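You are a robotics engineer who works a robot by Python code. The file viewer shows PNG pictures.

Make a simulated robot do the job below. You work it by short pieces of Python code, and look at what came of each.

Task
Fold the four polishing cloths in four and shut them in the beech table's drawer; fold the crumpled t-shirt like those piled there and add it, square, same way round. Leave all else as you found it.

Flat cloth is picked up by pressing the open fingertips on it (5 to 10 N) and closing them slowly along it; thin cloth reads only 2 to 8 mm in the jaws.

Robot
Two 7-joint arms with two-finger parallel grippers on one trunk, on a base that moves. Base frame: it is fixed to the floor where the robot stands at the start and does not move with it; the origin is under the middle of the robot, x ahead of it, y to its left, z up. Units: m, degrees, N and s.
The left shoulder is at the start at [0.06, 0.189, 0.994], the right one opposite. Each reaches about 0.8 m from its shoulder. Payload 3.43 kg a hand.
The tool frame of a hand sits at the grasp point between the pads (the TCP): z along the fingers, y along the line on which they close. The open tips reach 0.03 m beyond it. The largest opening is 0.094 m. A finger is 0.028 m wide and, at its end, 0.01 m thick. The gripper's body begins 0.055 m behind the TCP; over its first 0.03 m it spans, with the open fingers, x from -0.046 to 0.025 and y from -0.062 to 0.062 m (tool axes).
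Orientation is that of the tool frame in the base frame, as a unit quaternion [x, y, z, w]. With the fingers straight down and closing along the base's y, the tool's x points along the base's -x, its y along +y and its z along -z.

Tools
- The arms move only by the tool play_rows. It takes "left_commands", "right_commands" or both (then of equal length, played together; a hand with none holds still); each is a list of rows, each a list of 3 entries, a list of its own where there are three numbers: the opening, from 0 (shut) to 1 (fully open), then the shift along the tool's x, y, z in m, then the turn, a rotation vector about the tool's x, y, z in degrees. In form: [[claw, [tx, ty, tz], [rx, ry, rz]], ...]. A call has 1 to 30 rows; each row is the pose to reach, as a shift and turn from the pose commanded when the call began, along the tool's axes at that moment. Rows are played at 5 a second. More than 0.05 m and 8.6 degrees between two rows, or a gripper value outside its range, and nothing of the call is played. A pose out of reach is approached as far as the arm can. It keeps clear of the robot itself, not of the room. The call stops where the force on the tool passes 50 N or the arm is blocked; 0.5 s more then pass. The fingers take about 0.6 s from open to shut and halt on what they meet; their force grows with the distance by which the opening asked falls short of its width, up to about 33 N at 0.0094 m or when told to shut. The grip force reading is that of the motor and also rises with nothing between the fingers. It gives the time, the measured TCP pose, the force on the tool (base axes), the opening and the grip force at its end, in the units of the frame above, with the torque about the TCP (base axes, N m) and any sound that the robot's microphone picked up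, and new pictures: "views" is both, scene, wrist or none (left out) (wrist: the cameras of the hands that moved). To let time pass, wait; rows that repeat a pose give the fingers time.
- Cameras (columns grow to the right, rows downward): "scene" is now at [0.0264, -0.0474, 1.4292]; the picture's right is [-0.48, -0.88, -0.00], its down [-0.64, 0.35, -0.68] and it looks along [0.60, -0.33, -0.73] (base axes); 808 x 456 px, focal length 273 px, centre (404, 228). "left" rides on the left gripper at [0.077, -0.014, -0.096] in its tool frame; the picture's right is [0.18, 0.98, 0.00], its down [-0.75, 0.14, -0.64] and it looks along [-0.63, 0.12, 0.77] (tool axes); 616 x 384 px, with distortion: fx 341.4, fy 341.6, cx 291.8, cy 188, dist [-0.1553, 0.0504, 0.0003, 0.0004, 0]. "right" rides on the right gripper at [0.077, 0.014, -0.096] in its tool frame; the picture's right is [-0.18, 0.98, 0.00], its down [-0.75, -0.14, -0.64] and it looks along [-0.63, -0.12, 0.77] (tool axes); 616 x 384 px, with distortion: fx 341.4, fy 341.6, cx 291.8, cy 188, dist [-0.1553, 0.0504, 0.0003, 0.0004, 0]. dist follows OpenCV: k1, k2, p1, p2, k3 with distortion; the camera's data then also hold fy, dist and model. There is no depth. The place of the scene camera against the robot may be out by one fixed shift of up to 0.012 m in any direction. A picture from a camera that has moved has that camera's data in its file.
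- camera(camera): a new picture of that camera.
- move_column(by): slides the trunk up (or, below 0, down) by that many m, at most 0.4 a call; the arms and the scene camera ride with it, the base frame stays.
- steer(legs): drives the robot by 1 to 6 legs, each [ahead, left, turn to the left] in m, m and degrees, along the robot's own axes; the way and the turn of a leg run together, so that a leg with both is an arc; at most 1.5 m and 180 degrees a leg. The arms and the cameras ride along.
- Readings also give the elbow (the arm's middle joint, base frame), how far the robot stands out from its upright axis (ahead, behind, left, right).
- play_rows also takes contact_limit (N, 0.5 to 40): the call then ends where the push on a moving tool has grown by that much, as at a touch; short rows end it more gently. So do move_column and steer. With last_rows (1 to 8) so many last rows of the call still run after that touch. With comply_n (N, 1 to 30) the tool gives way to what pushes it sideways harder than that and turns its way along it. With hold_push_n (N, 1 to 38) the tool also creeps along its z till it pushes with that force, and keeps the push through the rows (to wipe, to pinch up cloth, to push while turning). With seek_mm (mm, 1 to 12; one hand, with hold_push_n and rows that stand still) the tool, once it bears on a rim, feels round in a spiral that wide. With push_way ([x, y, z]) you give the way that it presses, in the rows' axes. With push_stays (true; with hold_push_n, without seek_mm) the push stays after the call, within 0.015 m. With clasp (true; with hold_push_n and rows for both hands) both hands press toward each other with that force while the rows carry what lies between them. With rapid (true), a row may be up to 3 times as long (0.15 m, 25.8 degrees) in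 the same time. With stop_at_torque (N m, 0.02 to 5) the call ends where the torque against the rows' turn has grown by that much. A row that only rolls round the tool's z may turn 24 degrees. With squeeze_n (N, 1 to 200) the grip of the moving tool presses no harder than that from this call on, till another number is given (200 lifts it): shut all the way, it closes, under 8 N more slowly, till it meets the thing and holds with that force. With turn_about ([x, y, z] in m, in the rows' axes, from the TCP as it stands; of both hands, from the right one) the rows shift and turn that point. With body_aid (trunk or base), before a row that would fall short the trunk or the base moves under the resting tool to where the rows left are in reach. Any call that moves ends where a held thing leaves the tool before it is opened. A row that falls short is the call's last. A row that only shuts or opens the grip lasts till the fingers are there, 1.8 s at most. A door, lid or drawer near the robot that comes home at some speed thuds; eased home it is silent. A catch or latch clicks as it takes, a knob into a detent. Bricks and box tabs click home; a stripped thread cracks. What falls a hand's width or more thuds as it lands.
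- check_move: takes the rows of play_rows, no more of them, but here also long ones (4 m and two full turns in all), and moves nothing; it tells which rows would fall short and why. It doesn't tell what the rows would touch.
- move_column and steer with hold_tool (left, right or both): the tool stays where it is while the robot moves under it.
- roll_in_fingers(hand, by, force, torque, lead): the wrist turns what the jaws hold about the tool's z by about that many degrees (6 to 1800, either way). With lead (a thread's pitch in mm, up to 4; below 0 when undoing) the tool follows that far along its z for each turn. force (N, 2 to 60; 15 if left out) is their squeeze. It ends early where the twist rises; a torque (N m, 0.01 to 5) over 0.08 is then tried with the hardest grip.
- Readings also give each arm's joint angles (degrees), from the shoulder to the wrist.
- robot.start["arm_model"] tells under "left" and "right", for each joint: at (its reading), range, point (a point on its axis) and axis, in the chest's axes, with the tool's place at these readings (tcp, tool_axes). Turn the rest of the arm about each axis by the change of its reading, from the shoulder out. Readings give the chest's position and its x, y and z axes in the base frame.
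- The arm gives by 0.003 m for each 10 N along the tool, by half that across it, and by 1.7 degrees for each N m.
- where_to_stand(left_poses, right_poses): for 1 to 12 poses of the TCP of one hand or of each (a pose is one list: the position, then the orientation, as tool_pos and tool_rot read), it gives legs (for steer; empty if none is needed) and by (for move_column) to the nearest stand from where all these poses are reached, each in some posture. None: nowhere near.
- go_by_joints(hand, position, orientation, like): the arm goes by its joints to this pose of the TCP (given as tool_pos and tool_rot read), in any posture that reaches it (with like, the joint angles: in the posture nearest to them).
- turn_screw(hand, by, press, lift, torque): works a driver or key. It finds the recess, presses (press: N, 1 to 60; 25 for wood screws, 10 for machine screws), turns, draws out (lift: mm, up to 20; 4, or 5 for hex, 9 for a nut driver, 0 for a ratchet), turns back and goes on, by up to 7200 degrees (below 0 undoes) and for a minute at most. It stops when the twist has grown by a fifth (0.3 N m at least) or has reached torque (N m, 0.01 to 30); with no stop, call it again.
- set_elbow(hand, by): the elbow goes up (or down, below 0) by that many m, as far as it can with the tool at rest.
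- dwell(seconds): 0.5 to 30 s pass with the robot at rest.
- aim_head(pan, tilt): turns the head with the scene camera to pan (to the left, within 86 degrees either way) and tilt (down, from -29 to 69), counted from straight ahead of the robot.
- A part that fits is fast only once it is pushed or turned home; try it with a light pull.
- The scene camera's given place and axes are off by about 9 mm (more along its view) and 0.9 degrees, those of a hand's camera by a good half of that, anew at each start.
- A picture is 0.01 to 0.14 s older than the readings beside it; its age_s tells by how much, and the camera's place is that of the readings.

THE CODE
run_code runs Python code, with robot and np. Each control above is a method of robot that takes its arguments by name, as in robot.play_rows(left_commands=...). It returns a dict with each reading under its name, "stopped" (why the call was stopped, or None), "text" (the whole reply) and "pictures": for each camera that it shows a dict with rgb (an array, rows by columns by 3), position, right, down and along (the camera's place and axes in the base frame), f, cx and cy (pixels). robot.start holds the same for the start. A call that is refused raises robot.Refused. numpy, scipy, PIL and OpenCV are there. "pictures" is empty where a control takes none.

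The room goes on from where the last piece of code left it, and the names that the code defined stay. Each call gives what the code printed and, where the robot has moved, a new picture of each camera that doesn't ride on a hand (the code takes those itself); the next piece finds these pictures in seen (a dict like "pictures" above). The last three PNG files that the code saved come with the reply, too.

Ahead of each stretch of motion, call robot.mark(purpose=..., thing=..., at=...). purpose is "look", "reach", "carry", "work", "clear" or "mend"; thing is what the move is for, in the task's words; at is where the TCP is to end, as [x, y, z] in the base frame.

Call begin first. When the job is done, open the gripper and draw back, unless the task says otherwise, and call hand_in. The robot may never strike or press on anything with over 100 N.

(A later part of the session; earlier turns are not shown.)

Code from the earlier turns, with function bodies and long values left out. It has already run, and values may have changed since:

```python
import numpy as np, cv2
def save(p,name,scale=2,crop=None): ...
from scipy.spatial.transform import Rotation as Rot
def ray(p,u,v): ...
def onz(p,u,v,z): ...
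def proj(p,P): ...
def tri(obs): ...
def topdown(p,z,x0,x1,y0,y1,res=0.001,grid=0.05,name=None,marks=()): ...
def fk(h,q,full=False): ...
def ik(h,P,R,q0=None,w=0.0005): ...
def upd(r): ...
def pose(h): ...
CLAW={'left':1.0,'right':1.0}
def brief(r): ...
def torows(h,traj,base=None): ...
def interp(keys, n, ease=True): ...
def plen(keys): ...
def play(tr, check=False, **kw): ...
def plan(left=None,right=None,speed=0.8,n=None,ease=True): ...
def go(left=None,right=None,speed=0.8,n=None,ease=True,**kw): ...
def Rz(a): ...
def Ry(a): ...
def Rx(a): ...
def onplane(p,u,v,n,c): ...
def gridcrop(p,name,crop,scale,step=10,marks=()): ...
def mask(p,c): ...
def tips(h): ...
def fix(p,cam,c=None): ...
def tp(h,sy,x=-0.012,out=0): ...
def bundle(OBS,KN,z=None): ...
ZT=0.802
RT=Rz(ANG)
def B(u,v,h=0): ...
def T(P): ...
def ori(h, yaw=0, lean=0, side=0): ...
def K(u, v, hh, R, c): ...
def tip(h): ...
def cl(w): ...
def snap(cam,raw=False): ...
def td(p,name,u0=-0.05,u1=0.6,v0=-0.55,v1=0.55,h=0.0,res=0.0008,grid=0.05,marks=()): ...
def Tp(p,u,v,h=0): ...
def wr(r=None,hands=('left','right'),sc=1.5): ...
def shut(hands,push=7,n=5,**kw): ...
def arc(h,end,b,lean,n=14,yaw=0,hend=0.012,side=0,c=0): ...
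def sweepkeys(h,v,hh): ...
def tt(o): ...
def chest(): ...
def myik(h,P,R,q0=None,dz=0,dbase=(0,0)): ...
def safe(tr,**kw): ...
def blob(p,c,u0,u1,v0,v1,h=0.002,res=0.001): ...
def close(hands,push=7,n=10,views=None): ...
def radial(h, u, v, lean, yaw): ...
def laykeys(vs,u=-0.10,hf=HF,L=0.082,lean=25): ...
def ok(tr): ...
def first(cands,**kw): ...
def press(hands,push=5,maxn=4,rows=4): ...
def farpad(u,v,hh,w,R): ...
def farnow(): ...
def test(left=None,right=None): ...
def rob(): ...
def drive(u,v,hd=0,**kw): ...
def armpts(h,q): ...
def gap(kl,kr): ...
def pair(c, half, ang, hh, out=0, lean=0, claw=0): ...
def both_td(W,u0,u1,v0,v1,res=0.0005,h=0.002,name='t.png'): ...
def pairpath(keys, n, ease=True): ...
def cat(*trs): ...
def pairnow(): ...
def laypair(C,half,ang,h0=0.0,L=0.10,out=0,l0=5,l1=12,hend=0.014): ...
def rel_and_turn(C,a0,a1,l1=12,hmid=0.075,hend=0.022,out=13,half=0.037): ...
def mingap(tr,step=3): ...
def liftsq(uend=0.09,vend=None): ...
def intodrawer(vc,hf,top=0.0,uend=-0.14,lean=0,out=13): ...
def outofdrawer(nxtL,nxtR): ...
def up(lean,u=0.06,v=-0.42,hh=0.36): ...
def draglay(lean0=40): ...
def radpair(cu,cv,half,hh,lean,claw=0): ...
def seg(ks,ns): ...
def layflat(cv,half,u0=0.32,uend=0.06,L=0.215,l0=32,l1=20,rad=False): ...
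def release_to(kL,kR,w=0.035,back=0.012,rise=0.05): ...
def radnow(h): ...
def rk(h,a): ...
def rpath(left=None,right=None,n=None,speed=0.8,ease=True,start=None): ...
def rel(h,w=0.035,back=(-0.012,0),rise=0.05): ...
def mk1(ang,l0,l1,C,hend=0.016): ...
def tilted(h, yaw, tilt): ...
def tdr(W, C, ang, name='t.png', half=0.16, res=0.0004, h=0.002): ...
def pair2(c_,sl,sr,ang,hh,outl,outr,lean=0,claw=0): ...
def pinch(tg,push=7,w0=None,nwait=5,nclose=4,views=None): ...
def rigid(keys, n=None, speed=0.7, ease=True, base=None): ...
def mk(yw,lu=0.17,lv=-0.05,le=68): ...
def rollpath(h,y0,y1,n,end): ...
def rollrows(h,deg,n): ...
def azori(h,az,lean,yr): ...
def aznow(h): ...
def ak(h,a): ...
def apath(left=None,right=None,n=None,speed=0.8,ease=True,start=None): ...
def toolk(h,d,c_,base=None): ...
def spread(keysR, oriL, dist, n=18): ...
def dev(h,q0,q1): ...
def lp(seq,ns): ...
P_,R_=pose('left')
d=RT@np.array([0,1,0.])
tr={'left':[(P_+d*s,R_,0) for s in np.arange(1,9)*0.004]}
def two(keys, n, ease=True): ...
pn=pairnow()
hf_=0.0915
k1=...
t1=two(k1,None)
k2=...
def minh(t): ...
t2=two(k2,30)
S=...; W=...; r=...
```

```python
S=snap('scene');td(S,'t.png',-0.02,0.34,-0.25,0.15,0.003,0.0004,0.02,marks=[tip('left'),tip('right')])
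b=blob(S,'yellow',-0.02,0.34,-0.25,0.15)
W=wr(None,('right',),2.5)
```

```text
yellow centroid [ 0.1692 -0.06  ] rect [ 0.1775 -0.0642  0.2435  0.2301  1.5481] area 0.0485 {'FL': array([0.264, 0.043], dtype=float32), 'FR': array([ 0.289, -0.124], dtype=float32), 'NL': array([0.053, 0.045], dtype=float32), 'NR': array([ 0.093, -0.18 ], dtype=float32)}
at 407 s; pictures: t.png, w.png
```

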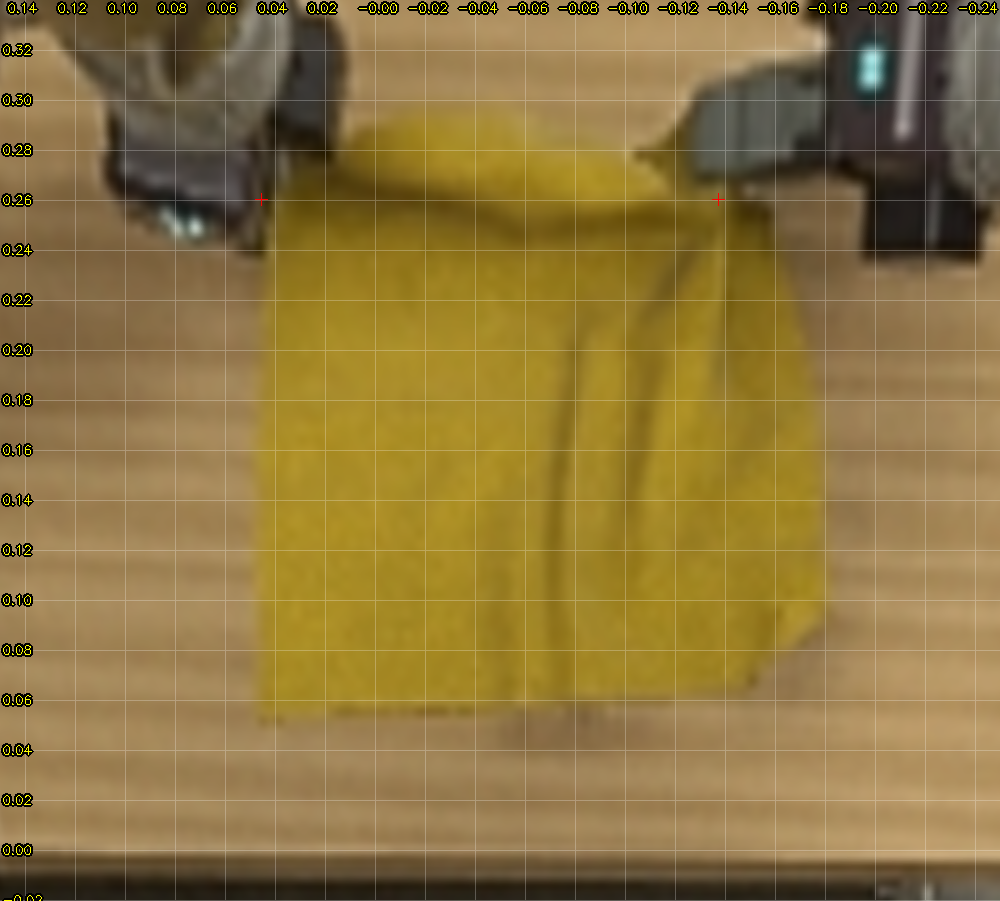

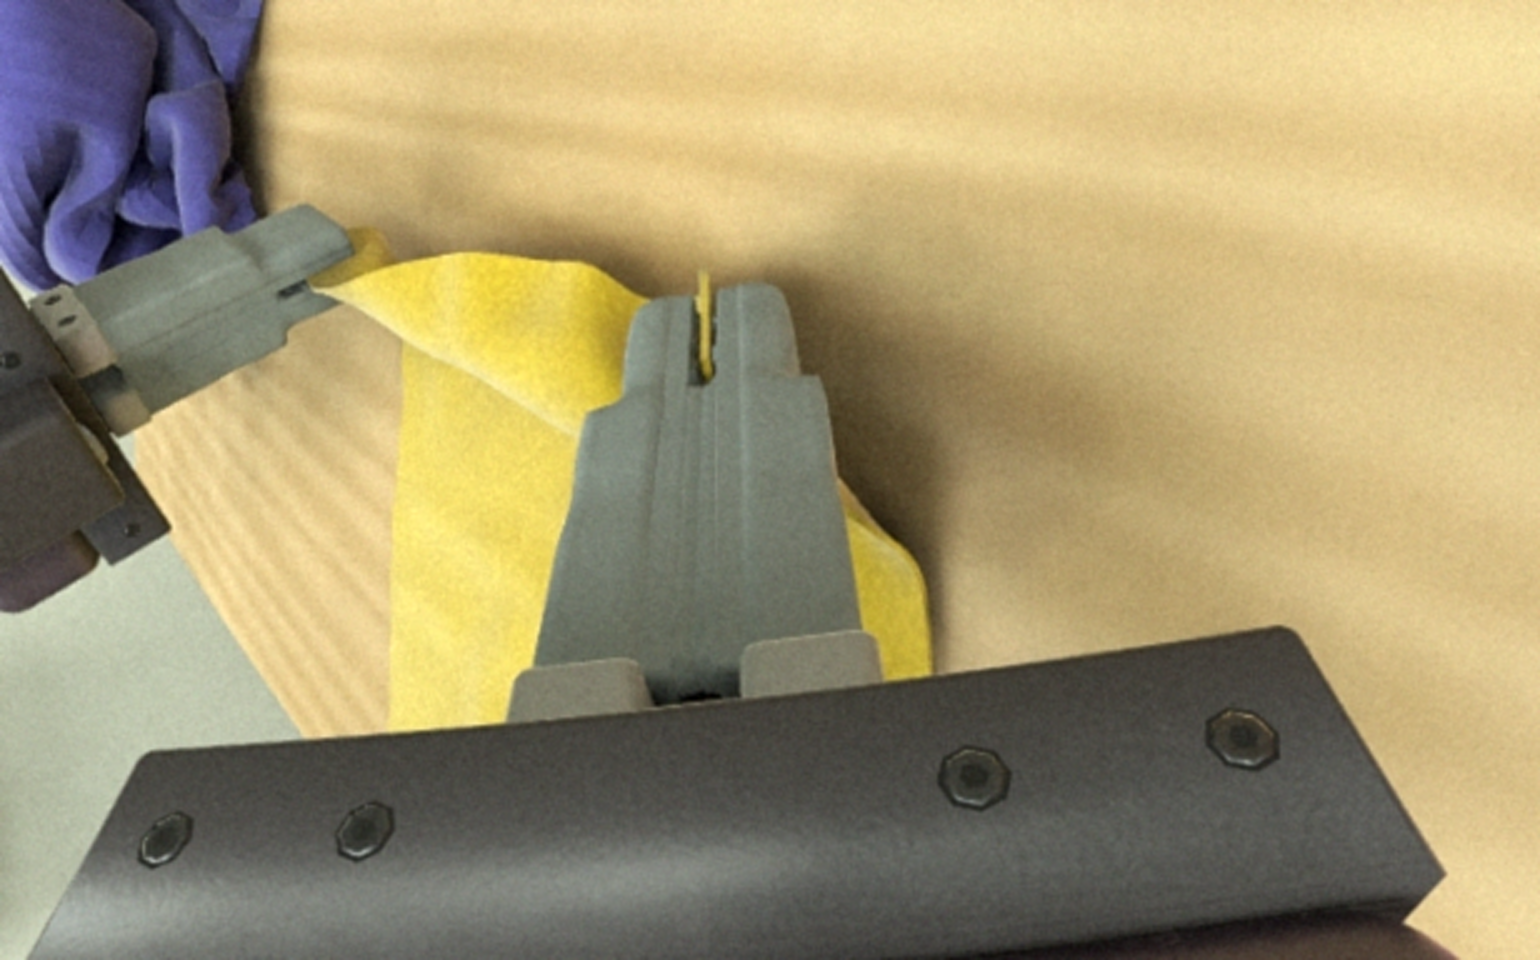

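```python
robot.mark(purpose='mend',thing='yellow polishing cloth: free the pleat at the right corner',at=list(map(float,B(0.25,-0.17,0.12))))
a=aznow('right');print(np.round(a,3));P_,R_=pose('right');c=cl(0.025)
t1={'right':[(P_,R_,cl(0.015)),(P_,R_,c),(P_-0.012*R_[:,2],R_,c),(P_-0.04*R_[:,2]+[0,0,0.005],R_,c)]}
t_=T(P_-0.01*R_[:,2]+[0,0,0.005])
t2=apath(right=[[0.245,-0.18,0.09,25,34,-290,cl(0.035)],[0.245,-0.18,0.10,16,30,-270,cl(0.035)]],start={'right':[*t_,a[3],a[4],a[5],c]})
r=first([cat(t1,t2)],views='both')
if r:
    W=wr(r,('left','right'),1.5);S=fix(r['pictures']['scene'],'scene');save(S,'s.png',6,(300,140,470,280))
```

```text
[ 0.261 -0.137  0.03  60.202 51.822 40.148  0.   ]
variant 0
t=410.6 stop=None 
 left p=[ 0.8986 -0.0071  0.8587] F=[-0.2, -0.5, 0.4] w=0.0020 g=33.8 q=[-7.3, 78.2, -13.9, 80.7, -26.3, 7.9, -69.8]
 right p=[ 0.8628 -0.2345  0.9279] F=[-0.4, 0.7, 0.3] w=0.0333 g=0.1 q=[-6.8, 62.2, -5.9, 87.9, 38.2, 7.6, 134.6] 
 base [0.2358, -0.0756, -4.8] chest [0.2413, -0.0775, 1.1731] out [0.68, 0.26, 0.27, 0.26] right joints allow a turn about the tool's z of: [40.0, -330.0]
tips [0.2606 0.0457 0.0302] [ 0.245  -0.1798  0.0999]
at 411 s; pictures: scene, w.png, s.png
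```

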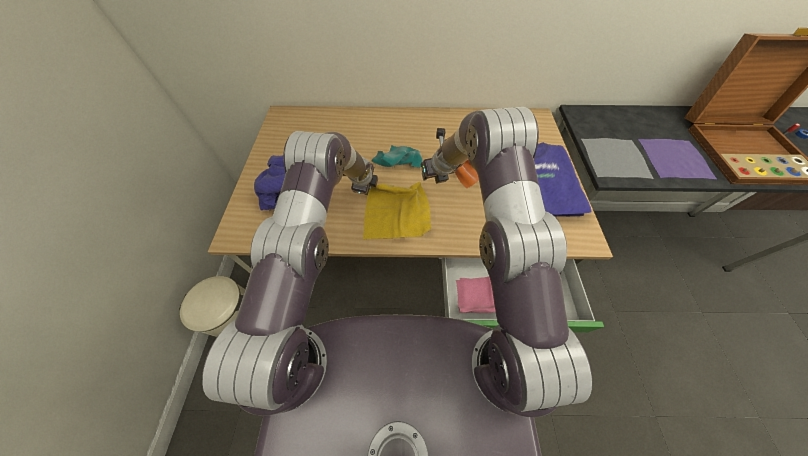

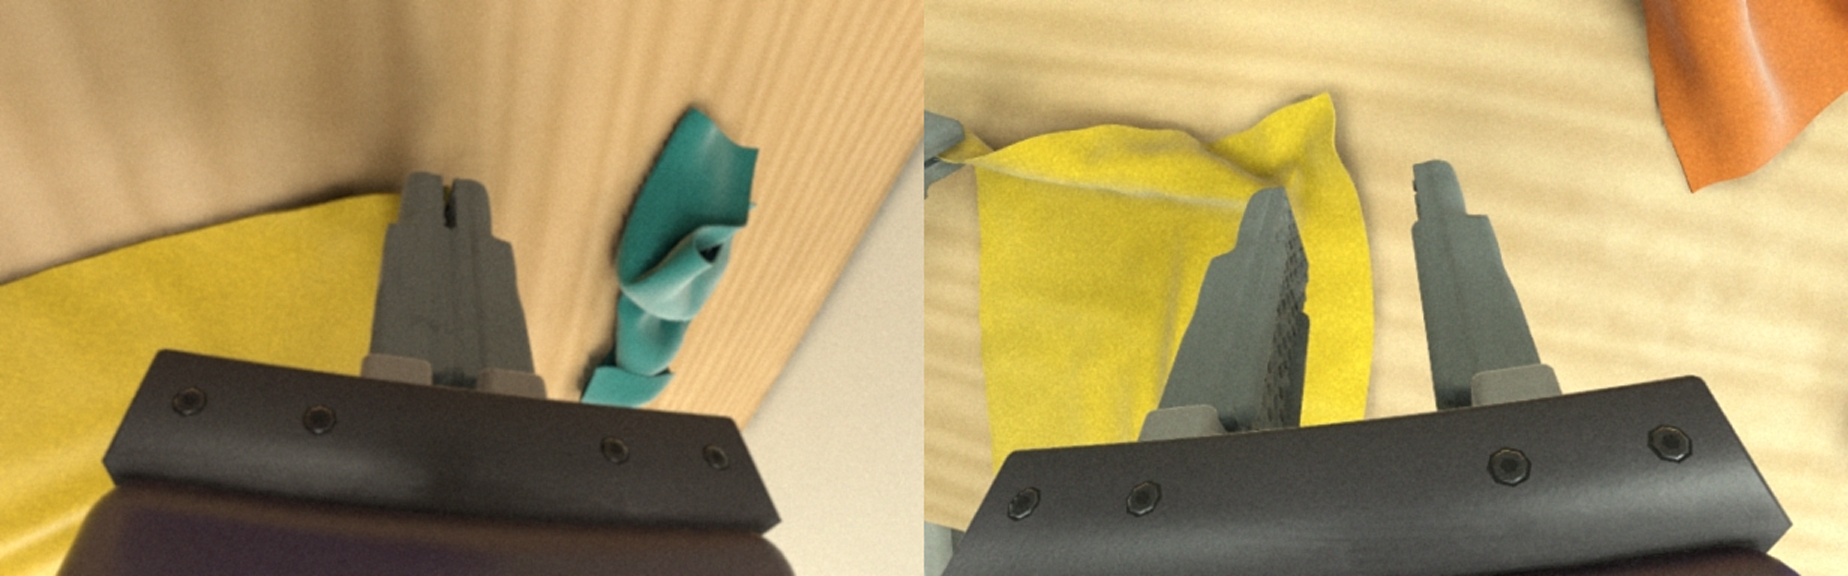

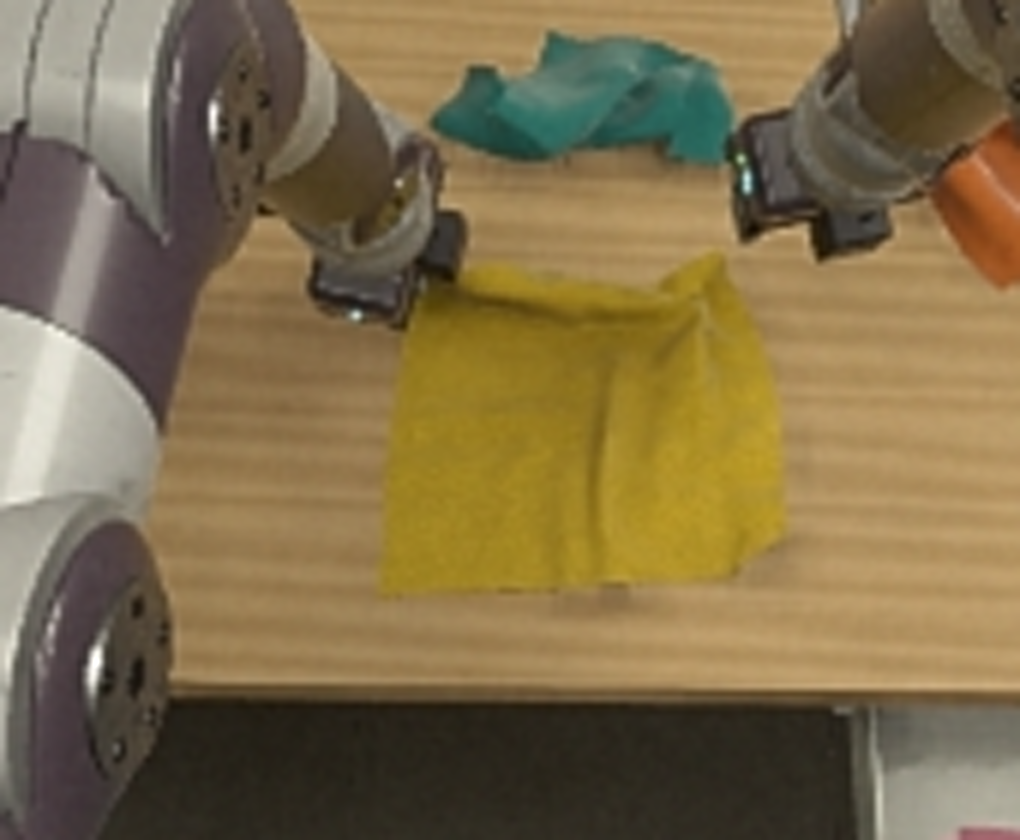

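```python
Rc=W['right']
for nm,obs in (('corner',[(Rc,270.5,62),(S,420.3,182)]),('dip',[(Rc,189,97),(S,409.5,188.3)]),('knot',[(Rc,240,120),(S,417,190)]),('edge',[(Rc,290,130),(S,425.5,192)])):
    X,e=tri(obs);print(nm,T(X),e)
print(Tp(Rc,270.5,62,0),Tp(Rc,270.5,62,0.02),Tp(S,420.3,182,0),Tp(S,420.3,182,0.02))
gridcrop(Rc,'a.png',(130,40,330,200),5,20)
```

```text
corner [ 0.2927 -0.1516  0.0086] [array([-0.8, -0.4]), array([0.1, 0.1])]
dip [ 0.2602 -0.1052  0.017 ] [array([7.6, 4.9]), array([-1.4, -1. ])]
knot [ 0.2507 -0.1368  0.014 ] [array([0.9, 0.4]), array([-0.2, -0.1])]
edge [ 0.2479 -0.1697  0.0053] [array([-1. , -0.4]), array([0.2, 0.1])]
[ 0.2939 -0.1506  0.    ] [ 0.2906 -0.1542  0.02  ] [ 0.3005 -0.1517  0.    ] [ 0.2832 -0.1501  0.02  ]
at 411 s; pictures: a.png
```

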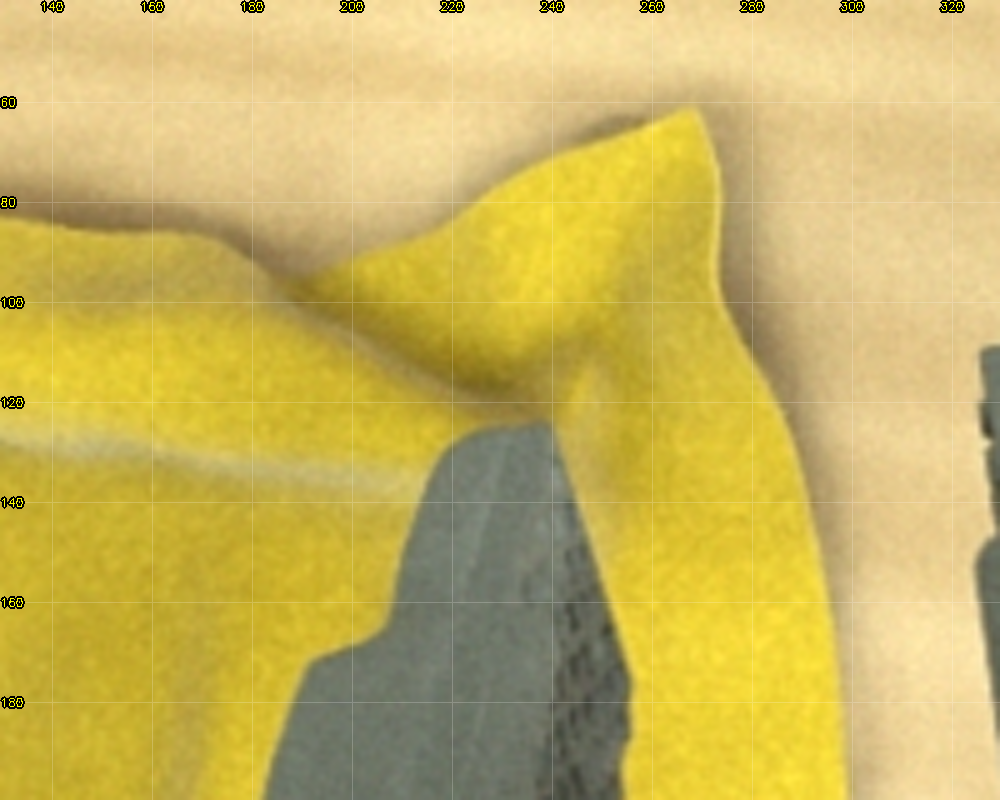

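```python
robot.mark(purpose='reach',thing='yellow polishing cloth, far right corner',at=list(map(float,B(0.28,-0.143,0.035))))
r=drive(-0.28,-0.08,hold_tool='both');brief(r);print(tip('left'),tip('right'))
def torows(h,traj,base=None):
    # unwrapped rotation vectors, so that a call may turn by more than 180 degrees
    P0,R0=pose(h) if base is None else base;out=[];prev=np.zeros(3)
    for P,R,c in traj:
        v=Rot.from_matrix(R0.T@R).as_rotvec();n=np.linalg.norm(v)
        if n>1e-6:
            alt=v-v/n*2*np.pi
            if np.linalg.norm(alt-prev)<np.linalg.norm(v-prev): v=alt
        prev=v
        out.append([float(np.clip(c,0,1)),[float(a) for a in R0.T@(P-P0)],[float(a) for a in np.degrees(v)]])
    return out
print(np.round(aznow('right'),2))
```

```text
stopped None rob [-0.383  -0.0828  0.    ]
t=412.2 stop=None 
 left p=[ 0.8991 -0.0066  0.8584] F=[-0.2, -1.0, 0.3] w=0.0020 g=32.7 q=[-7.5, 75.3, -13.8, 88.5, -59.9, 4.2, -35.8]
 right p=[ 0.863  -0.2339  0.9274] F=[-0.1, 0.8, 0.6] w=0.0333 g=0.1 q=[-7.2, 52.4, 8.6, 86.7, 59.4, 5.2, 113.7] 
 base [0.2603, -0.0802, -5.0] chest [0.2643, -0.0795, 1.173] out [0.65, 0.26, 0.27, 0.26] cut short: leg 1
[0.2609 0.0463 0.0299] [ 0.2452 -0.1792  0.0994]
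[ 0.25 -0.18  0.1  16.28 29.95 89.29  0.36]
at 412 s; pictures: scene
```

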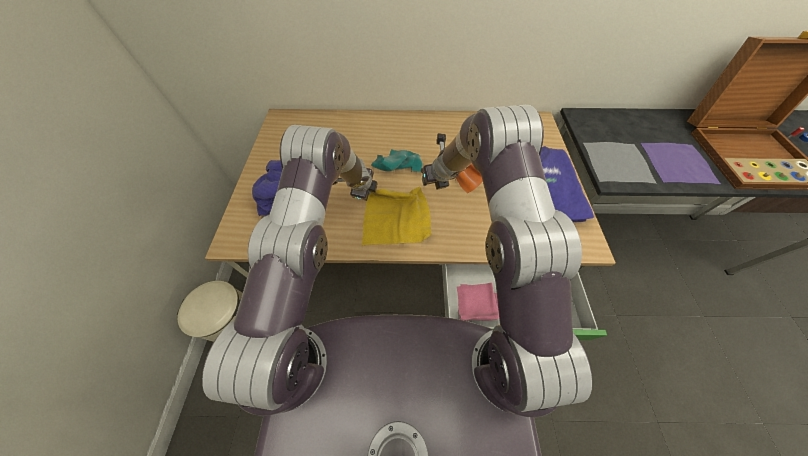

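```python
def mk(le):
    n=22;a=aznow('right');R=[]
    for t in np.arange(1,n+1)/n:
        t=0.75*t+0.25*(3*t*t-2*t**3);s=min(1,t*2.5)
        R.append(ak('right',[a[0]+(0.25-a[0])*t,a[1]+(-0.16-a[1])*t,a[2]+(0.07-a[2])*t,a[3]+(10-a[3])*s,a[4]+(le-a[4])*s,-270.7+(12+270.7)*t,cl(0.04)]))
    return R
def rollfast(h,deg,n):
    P,R=pose(h);return {h:[(P,R@Rz(deg*(0.6*t+0.4*(3*t*t-2*t**3))),CLAW[h]) for t in np.arange(1,n+1)/n]}
t_=tip('left')
c_=[{**plan(left=[K(t_[0],t_[1],0.025,ori('left',-12,le),0)],n=4),**apath(right=[[0.245,-0.165,0.09,12,le,-268,cl(0.04)]],n=4)} for le in(12,15,18,21)]
r=first(c_)
if r:
    r=drive(-0.28,-0.08,hold_tool='both');brief(r)
```

```text
0 right hand would fall short: row 4 (row 4: joint 7 at its end (1 is at the shoulder); short by 0.005 m and 4.0 degrees; no clear posture reaches the last pose from here; it does with the base 0.071 m ahead and 0.071 to the left; it does with the tool turned by
variant 1
t=414.4 stop=None 
 left p=[ 0.9042 -0.0067  0.8558] F=[-0.3, -0.8, 0.5] w=0.0020 g=33.4 q=[-6.8, 80.7, -15.3, 72.6, -3.9, 27.0, -92.1]
 right p=[ 0.8702 -0.2201  0.9212] F=[0.0, 0.6, 0.5] w=0.0393 g=0.1 q=[-9.6, 68.8, -13.0, 80.3, 3.5, 28.7, 172.3] 
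 base [0.2603, -0.0802, -5.0] chest [0.2642, -0.0794, 1.173] out [0.69, 0.26, 0.27, 0.26] left joints allow a turn about the tool's z of: [80.0, -260.0] right joints allow a turn about the tool's z of: [0.0, -340.0]
tips [0.2598 0.0466 0.0248] [ 0.2443 -0.1668  0.0903]
stopped None rob [-0.3829 -0.0828  0.    ]
t=414.8 stop=None 
 left p=[ 0.9041 -0.0066  0.8557] F=[-0.4, -0.8, 0.6] w=0.0020 g=32.7 q=[-6.8, 80.7, -15.3, 72.6, -3.9, 27.0, -92.1]
 right p=[ 0.8702 -0.2201  0.9212] F=[-0.1, 0.6, 0.5] w=0.0393 g=0.1 q=[-9.6, 68.7, -13.0, 80.3, 3.5, 28.7, 172.2] 
 base [0.2604, -0.0802, -5.0] chest [0.2642, -0.0794, 1.173] out [0.69, 0.26, 0.27, 0.26] cut short: leg 1
at 415 s; pictures: scene
```

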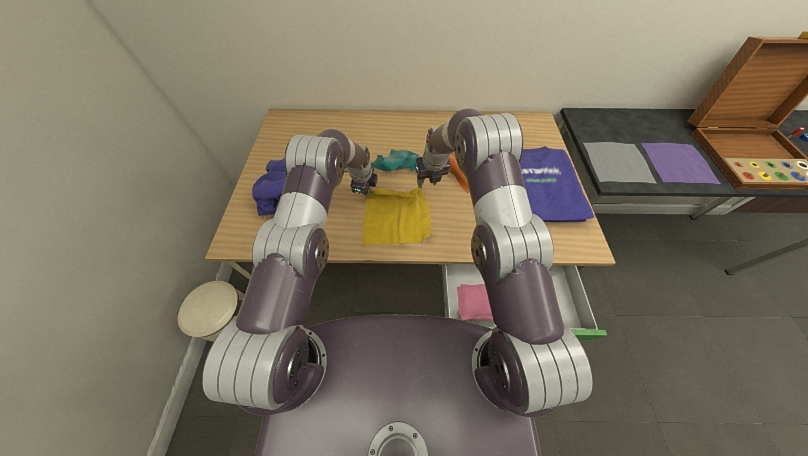

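```python
r=first([rollfast('right',-274,15)])
if r:
    r=drive(-0.28,-0.08,hold_tool='both');brief(r);print(tip('left'),tip('right'),np.round(aznow('right'),2))
```

```text
variant 0
t=418.2 stop=None 
 left p=[ 0.9041 -0.0066  0.8557] F=[-0.2, -0.9, 0.5] w=0.0020 g=33.2 q=[-6.8, 80.7, -15.3, 72.6, -3.9, 27.0, -92.1]
 right p=[ 0.8701 -0.22    0.9214] F=[0.0, 0.6, 0.3] w=0.0393 g=0.1 q=[-9.6, 64.7, -4.8, 75.8, 3.9, 29.3, -102.3] 
 base [0.2604, -0.0802, -5.0] chest [0.2642, -0.0794, 1.173] out [0.67, 0.26, 0.27, 0.26] right joints allow a turn about the tool's z of: [270.0, -70.0]
tips [0.2597 0.0467 0.0247] [ 0.2441 -0.1666  0.0904]
stopped None rob [-0.2817 -0.0798 -0.1   ]
t=421.0 stop=None 
 left p=[ 0.903  -0.0087  0.8568] F=[0.0, -0.7, 0.7] w=0.0020 g=33.3 q=[-8.8, 63.8, -5.6, 101.5, -23.9, 5.8, -69.8]
 right p=[ 0.8675 -0.222   0.9217] F=[0.0, 0.7, 0.5] w=0.0393 g=0.0 q=[-11.5, 47.2, 5.0, 102.6, 8.2, 9.9, -104.9] 
 base [0.3615, -0.0861, -5.1] chest [0.3648, -0.0856, 1.173] out [0.57, 0.26, 0.27, 0.27]
[0.2588 0.0445 0.0258] [ 0.2418 -0.1688  0.0908] [ 0.24 -0.17  0.09 16.91 15.26  1.52  0.41]
at 421 s; pictures: scene
```

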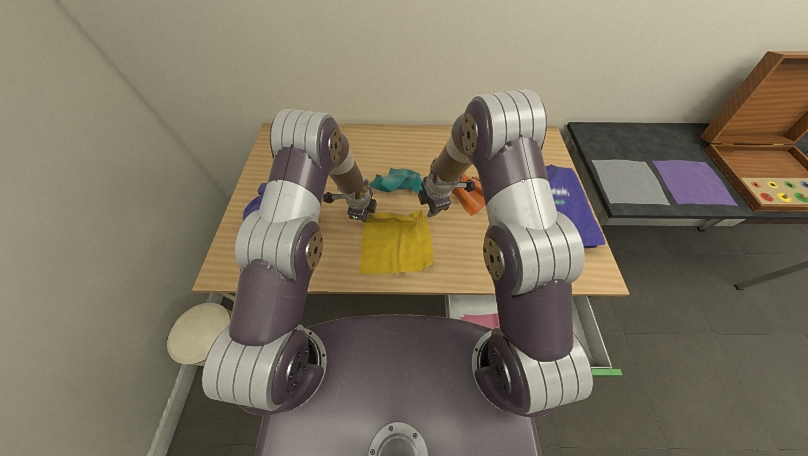

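```python
R_=ori('right',20)
r=first([plan(right=[K(0.279,-0.146,0.06,R_,cl(0.042)),K(0.280,-0.144,0.03,R_,cl(0.042))],speed=0.6)],views='wrist')
W=wr(r,('right',),2.2);S=snap('scene');td(W['right'],'t.png',0.2,0.34,-0.21,-0.06,0.007,0.0002,0.01,marks=[tip('right')])
```

```text
variant 0
t=423.1 stop=None 
 left p=[ 0.9038 -0.0088  0.8562] F=[-0.1, -0.7, 0.6] w=0.0020 g=32.9 q=[-8.8, 63.8, -5.6, 101.5, -23.9, 5.8, -69.7]
 right p=[ 0.9166 -0.1992  0.8615] F=[0.0, 0.5, 0.3] w=0.0393 g=0.0 q=[-14.0, 71.6, -3.3, 70.7, -0.1, 40.7, -96.0] 
 base [0.3614, -0.0861, -5.1] chest [0.3654, -0.0856, 1.173] out [0.62, 0.26, 0.27, 0.27] right joints allow a turn about the tool's z of: [270.0, -70.0]
tips [0.2596 0.0445 0.0252] [ 0.2812 -0.1441  0.0295]
at 423 s; pictures: scene, w.png, t.png
```

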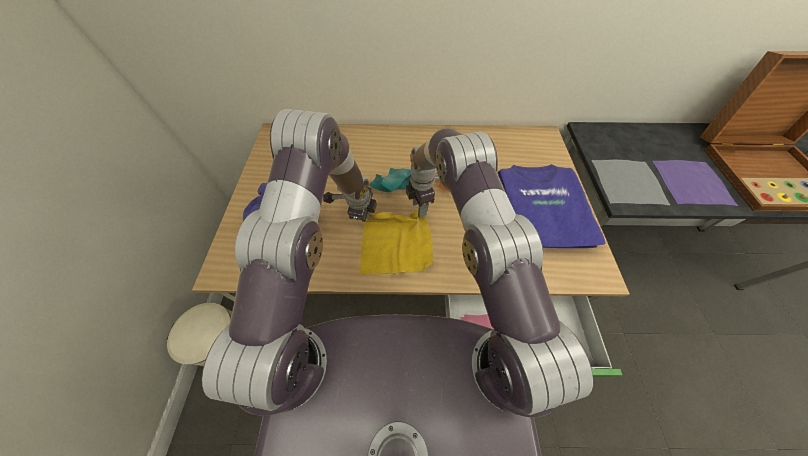

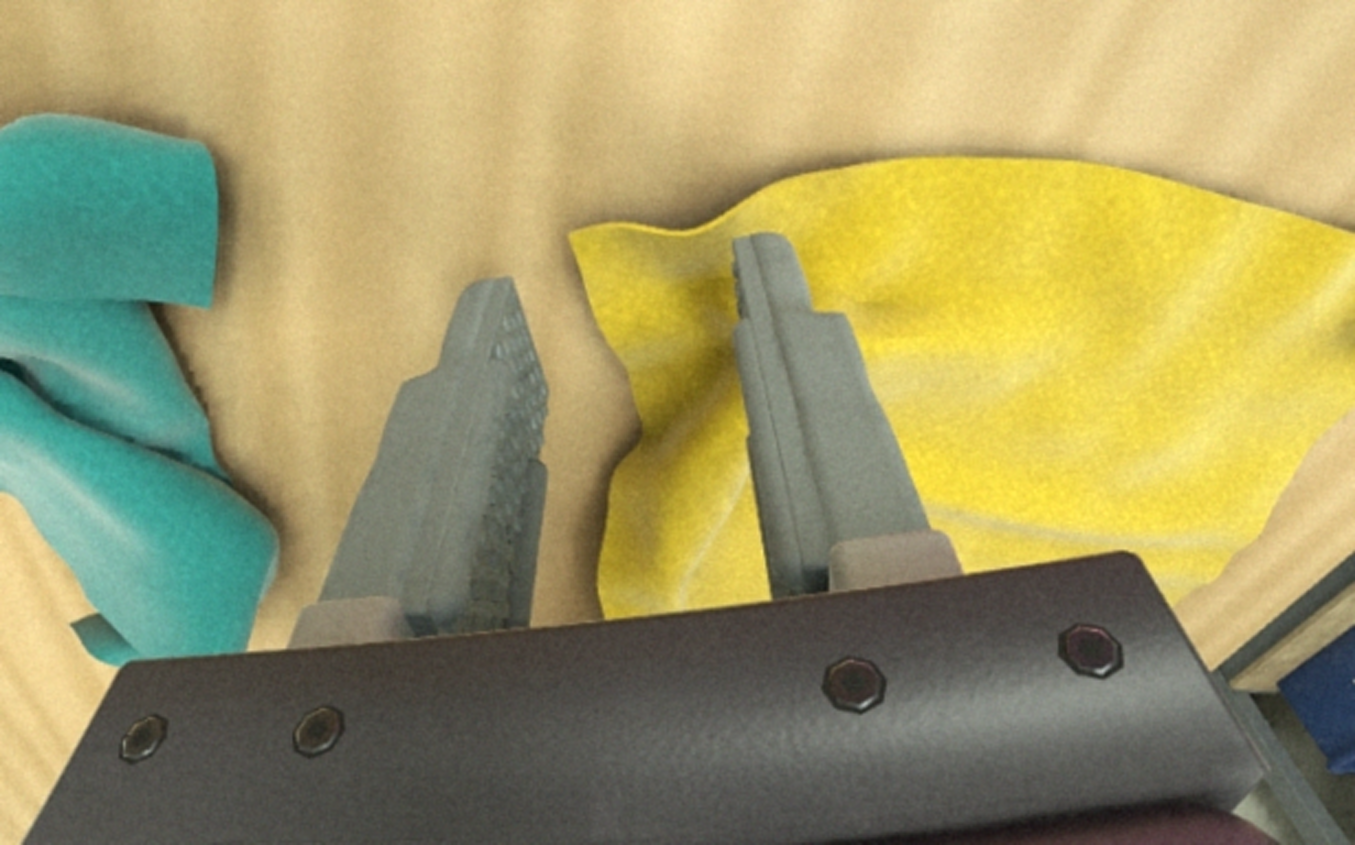

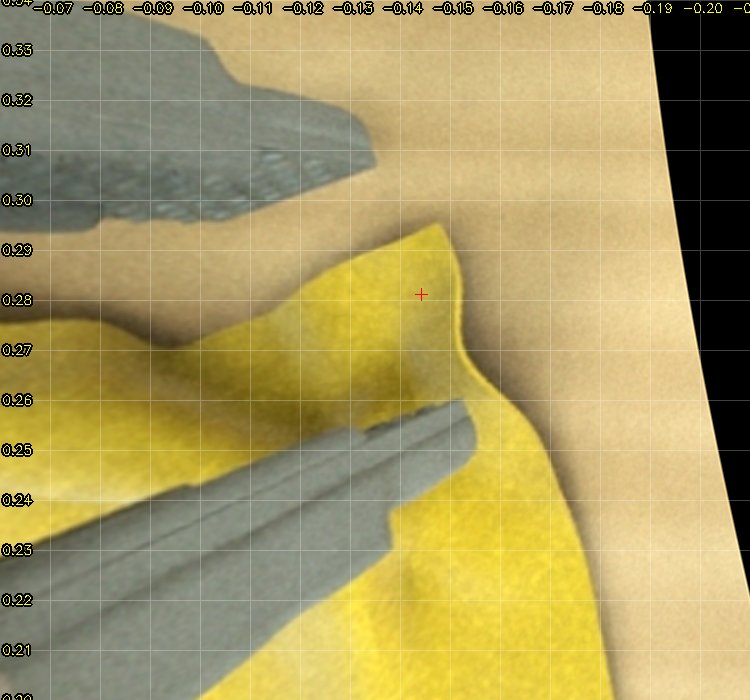

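```python
r=pinch({'right':(0.279,-0.142,0.003,R_)},push=6,nwait=2,nclose=4,views='wrist')
W=wr(r,('right',),2.2)
```

```text
pressed {'right': (array([ 0.2792, -0.142 ,  0.    ]), [0.8, -0.6, 7.5])}
t=431.3 stop=None 
 left p=[ 0.9036 -0.0088  0.8562] F=[-0.1, -0.5, 0.4] w=0.0020 g=33.7 q=[-8.8, 63.8, -5.6, 101.5, -23.8, 5.9, -69.9]
 right p=[ 0.9149 -0.1966  0.8321] F=[0.8, -0.6, 5.8] w=0.0069 g=24.6 q=[-14.4, 75.9, -2.7, 67.2, -0.4, 39.8, -95.6] 
 base [0.3614, -0.0861, -5.1] chest [0.365, -0.0853, 1.1729] out [0.61, 0.26, 0.27, 0.27] right joints allow a turn about the tool's z of: [260.0, -70.0]
at 431 s; pictures: scene, w.png
```

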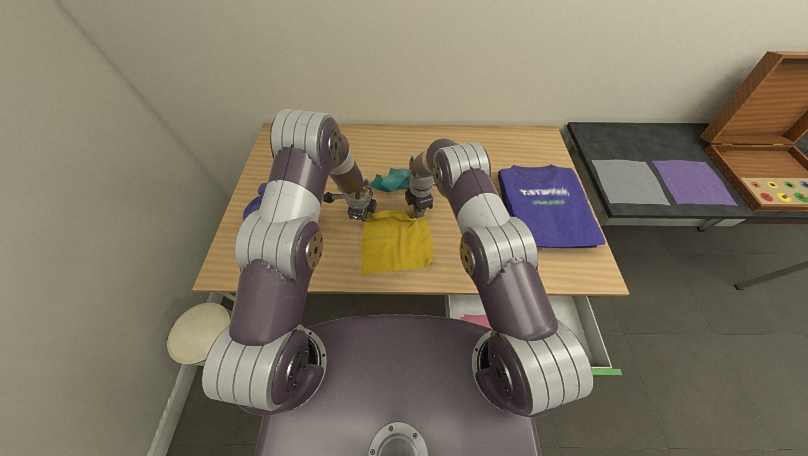

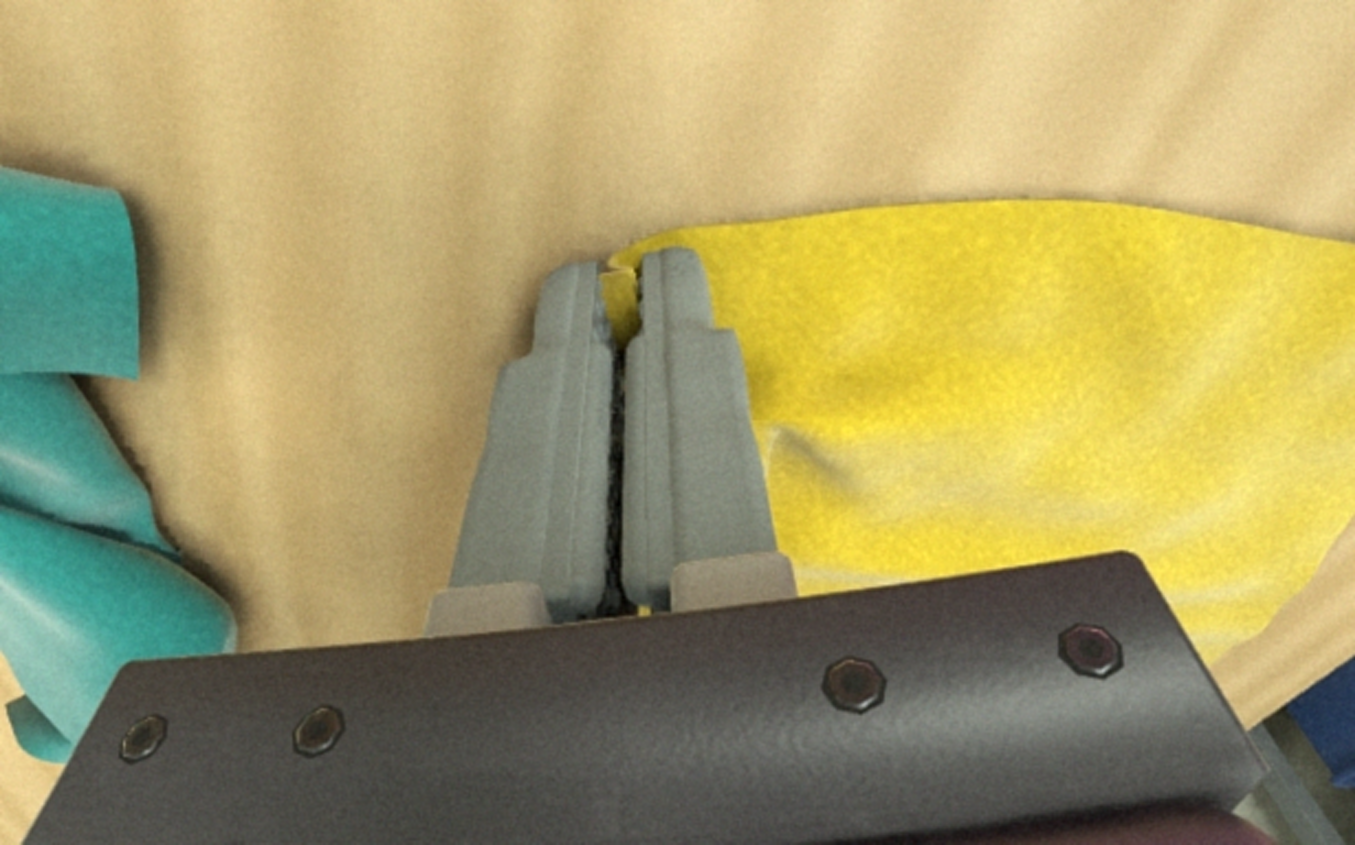

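```python
robot.mark(purpose='work',thing='yellow polishing cloth: straighten and fold in half',at=list(map(float,B(0.27,-0.178,0.05))))
t_=tip('left')
r=play(plan(right=[K(0.277,-0.144,0.012,ori('right',18),0),K(0.272,-0.158,0.02,ori('right',5),0)],left=[K(0.268,0.0445,0.022,ori('left',-10,8),0)],n=4));brief(r)
r=play(plan(right=[K(0.272,-0.183,0.02,ori('right',2),0)],n=6,ease=False),contact_limit=2.5,views='both');brief(r);print(tip('left'),tip('right'))
W=wr(None);S=snap('scene');td(S,'t.png',-0.02,0.34,-0.25,0.15,0.003,0.0004,0.02,marks=[tip('left'),tip('right')])
```

```text
t=432.5 stop=None 
 left p=[ 0.915  -0.0102  0.8538] F=[-0.4, -1.0, 0.4] w=0.0020 g=33.3 q=[-8.1, 68.7, -9.6, 93.5, -2.8, 19.4, -89.4]
 right p=[ 0.9061 -0.2133  0.8498] F=[0.1, 0.8, 0.6] w=0.0063 g=23.0 q=[-12.4, 70.4, -1.0, 73.1, 0.8, 37.4, -83.4] 
 base [0.3614, -0.0861, -5.1] chest [0.3653, -0.0855, 1.1729] out [0.6, 0.26, 0.27, 0.27] left joints allow a turn about the tool's z of: [80.0, -260.0] right joints allow a turn about the tool's z of: [250.0, -90.0]
t=434.0 stop=stopped in row 5 (right hand): the force on the tool changed by as much as was asked; the commanded pose now lies on the row's line, as far along as the tool got 
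 left p=[ 0.9152 -0.0107  0.8536] F=[-0.4, -2.5, 0.2] w=0.0020 g=32.8 q=[-8.2, 68.8, -9.6, 93.4, -2.8, 19.4, -89.3]
 right p=[ 0.905  -0.2242  0.8514] F=[0.1, 2.3, 0.6] w=0.0066 g=24.2 q=[-11.3, 69.5, -0.6, 74.1, 0.2, 36.8, -82.1] 
 base [0.3614, -0.0861, -5.1] chest [0.3654, -0.0854, 1.1729] out [0.6, 0.26, 0.27, 0.27] right joints allow a turn about the tool's z of: [250.0, -90.0] stopped in row 5 (right hand): the force on the tool changed by as much as was asked; the commanded pose now lies on the row's line, as far along as the tool got
[0.2675 0.0434 0.0219] [ 0.2718 -0.17    0.0194]
at 434 s; pictures: scene, w.png, t.png
```

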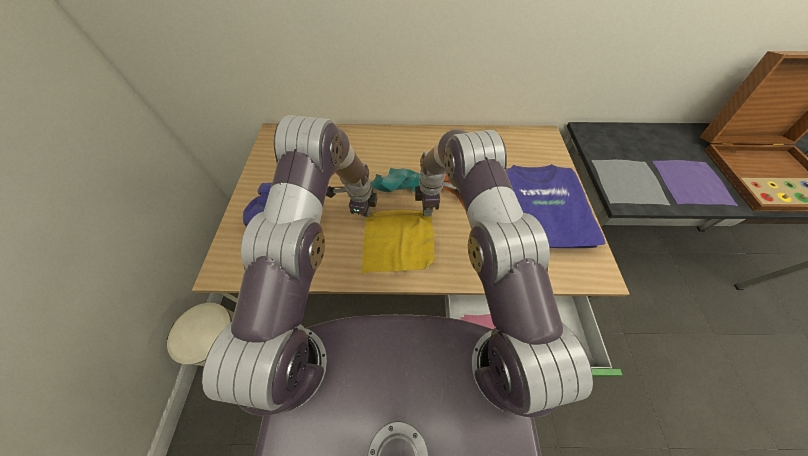

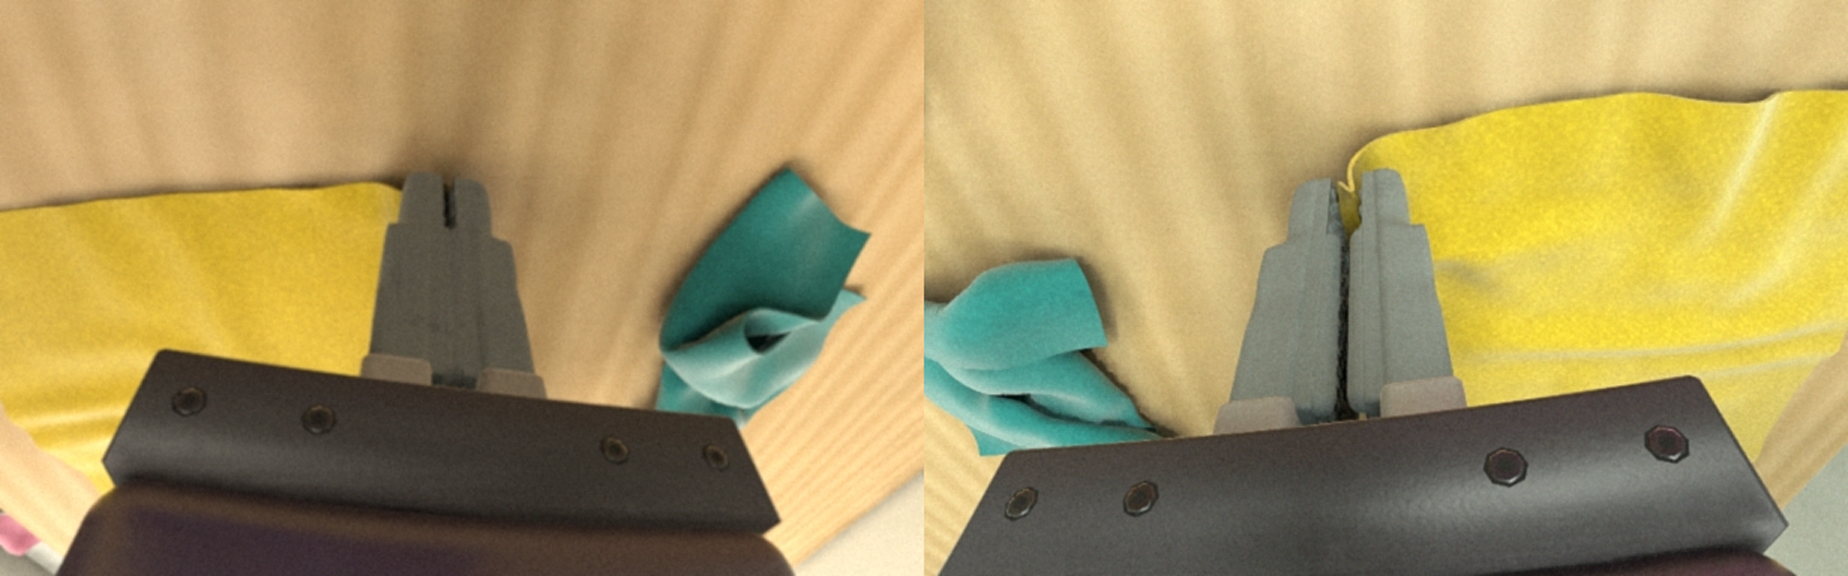

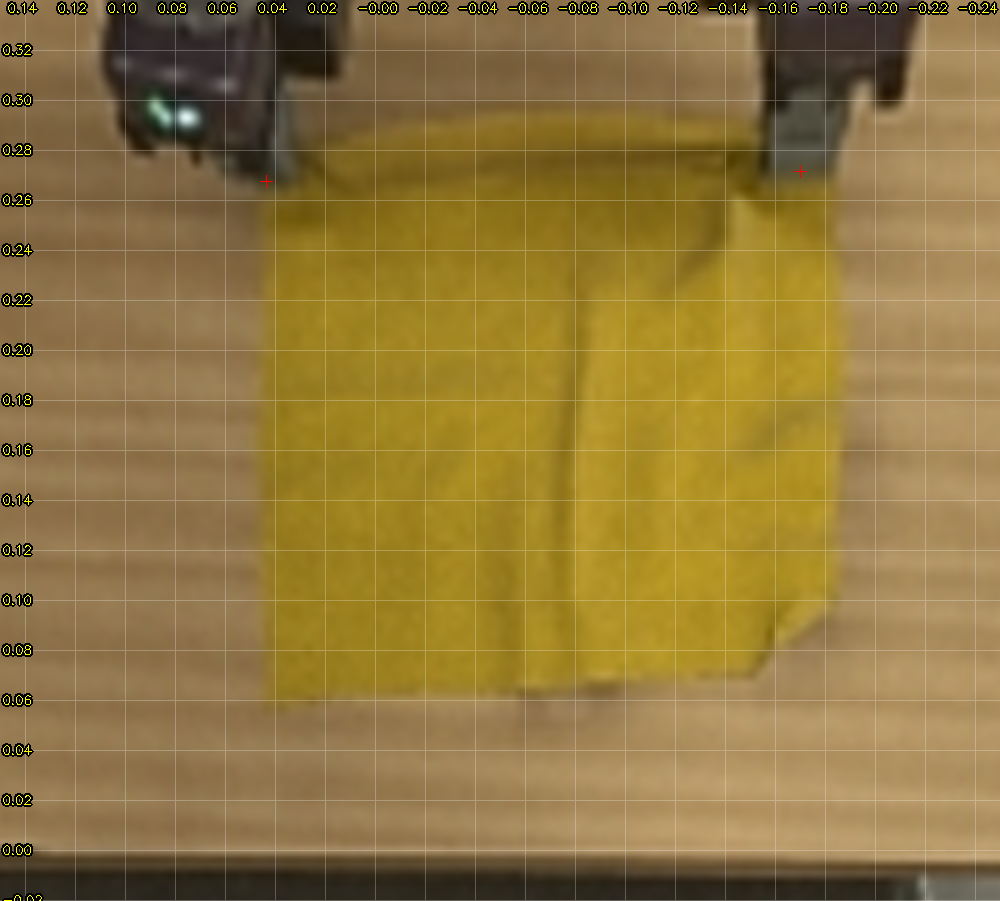

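```python
def rarc(h,end,b,lean,yaw,n=14,hend=0.012,low=0.03):
    a=radnow(h);out=[]
    d=np.array(end)-a[:2];L=np.linalg.norm(d);e1=np.array(end)-d/L*low
    E=Rot.from_matrix(pose(h)[1]@rk(h,a)[1].T).as_rotvec()
    for i in range(1,n+1):
        t=i/n;t=0.5*t+0.5*(3*t*t-2*t**3);s=(1-np.cos(np.pi*t))/2*0.6+0.4*t
        p=a[:2]+(e1-a[:2])*s;R=Rot.from_rotvec(E*max(0,1-i/4)).as_matrix()@radial(h,*p,a[3]+(lean-a[3])*t,a[4]+(yaw-a[4])*t)
        out.append(K(*p,a[2]+(hend+0.01-a[2])*s+b*np.sin(np.pi*t),R,0))
    for t in(0.45,0.8,1):
        p=e1+(np.array(end)-e1)*t;out.append(K(*p,hend+0.01*(1-t),radial(h,*p,lean,yaw),0))
    return out
c_=[{'left':rarc('left',(0.078,0.041),0.068,le,-6),'right':rarc('right',(0.088,-0.169),0.068,le,2)} for le in(30,25,20,15)]
r=first(c_,views='both')
if r:
    W=wr(r);S=fix(r['pictures']['scene'],'scene');td(S,'t.png',-0.02,0.30,-0.25,0.15,0.003,0.0004,0.02,marks=[tip('left'),tip('right')])
```

```text
variant 0
t=438.4 stop=None 
 left p=[0.7158 0.0065 0.8404] F=[0.0, -4.1, 0.6] w=0.0020 g=33.2 q=[-13.0, 46.8, 32.9, 127.0, -0.3, -56.8, -82.7]
 right p=[ 0.7066 -0.2103  0.8401] F=[0.2, 4.1, 0.7] w=0.0069 g=25.6 q=[-18.4, 55.8, 17.3, 133.4, 0.8, -56.8, -74.5] 
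 base [0.3614, -0.0861, -5.1] chest [0.3643, -0.0854, 1.1726] out [0.41, 0.26, 0.27, 0.27] left joints allow a turn about the tool's z of: [90.0, -250.0] right joints allow a turn about the tool's z of: [240.0, -90.0]
tips [0.0778 0.0398 0.0124] [ 0.0874 -0.169   0.0122]
at 438 s; pictures: scene, w.png, t.png
```

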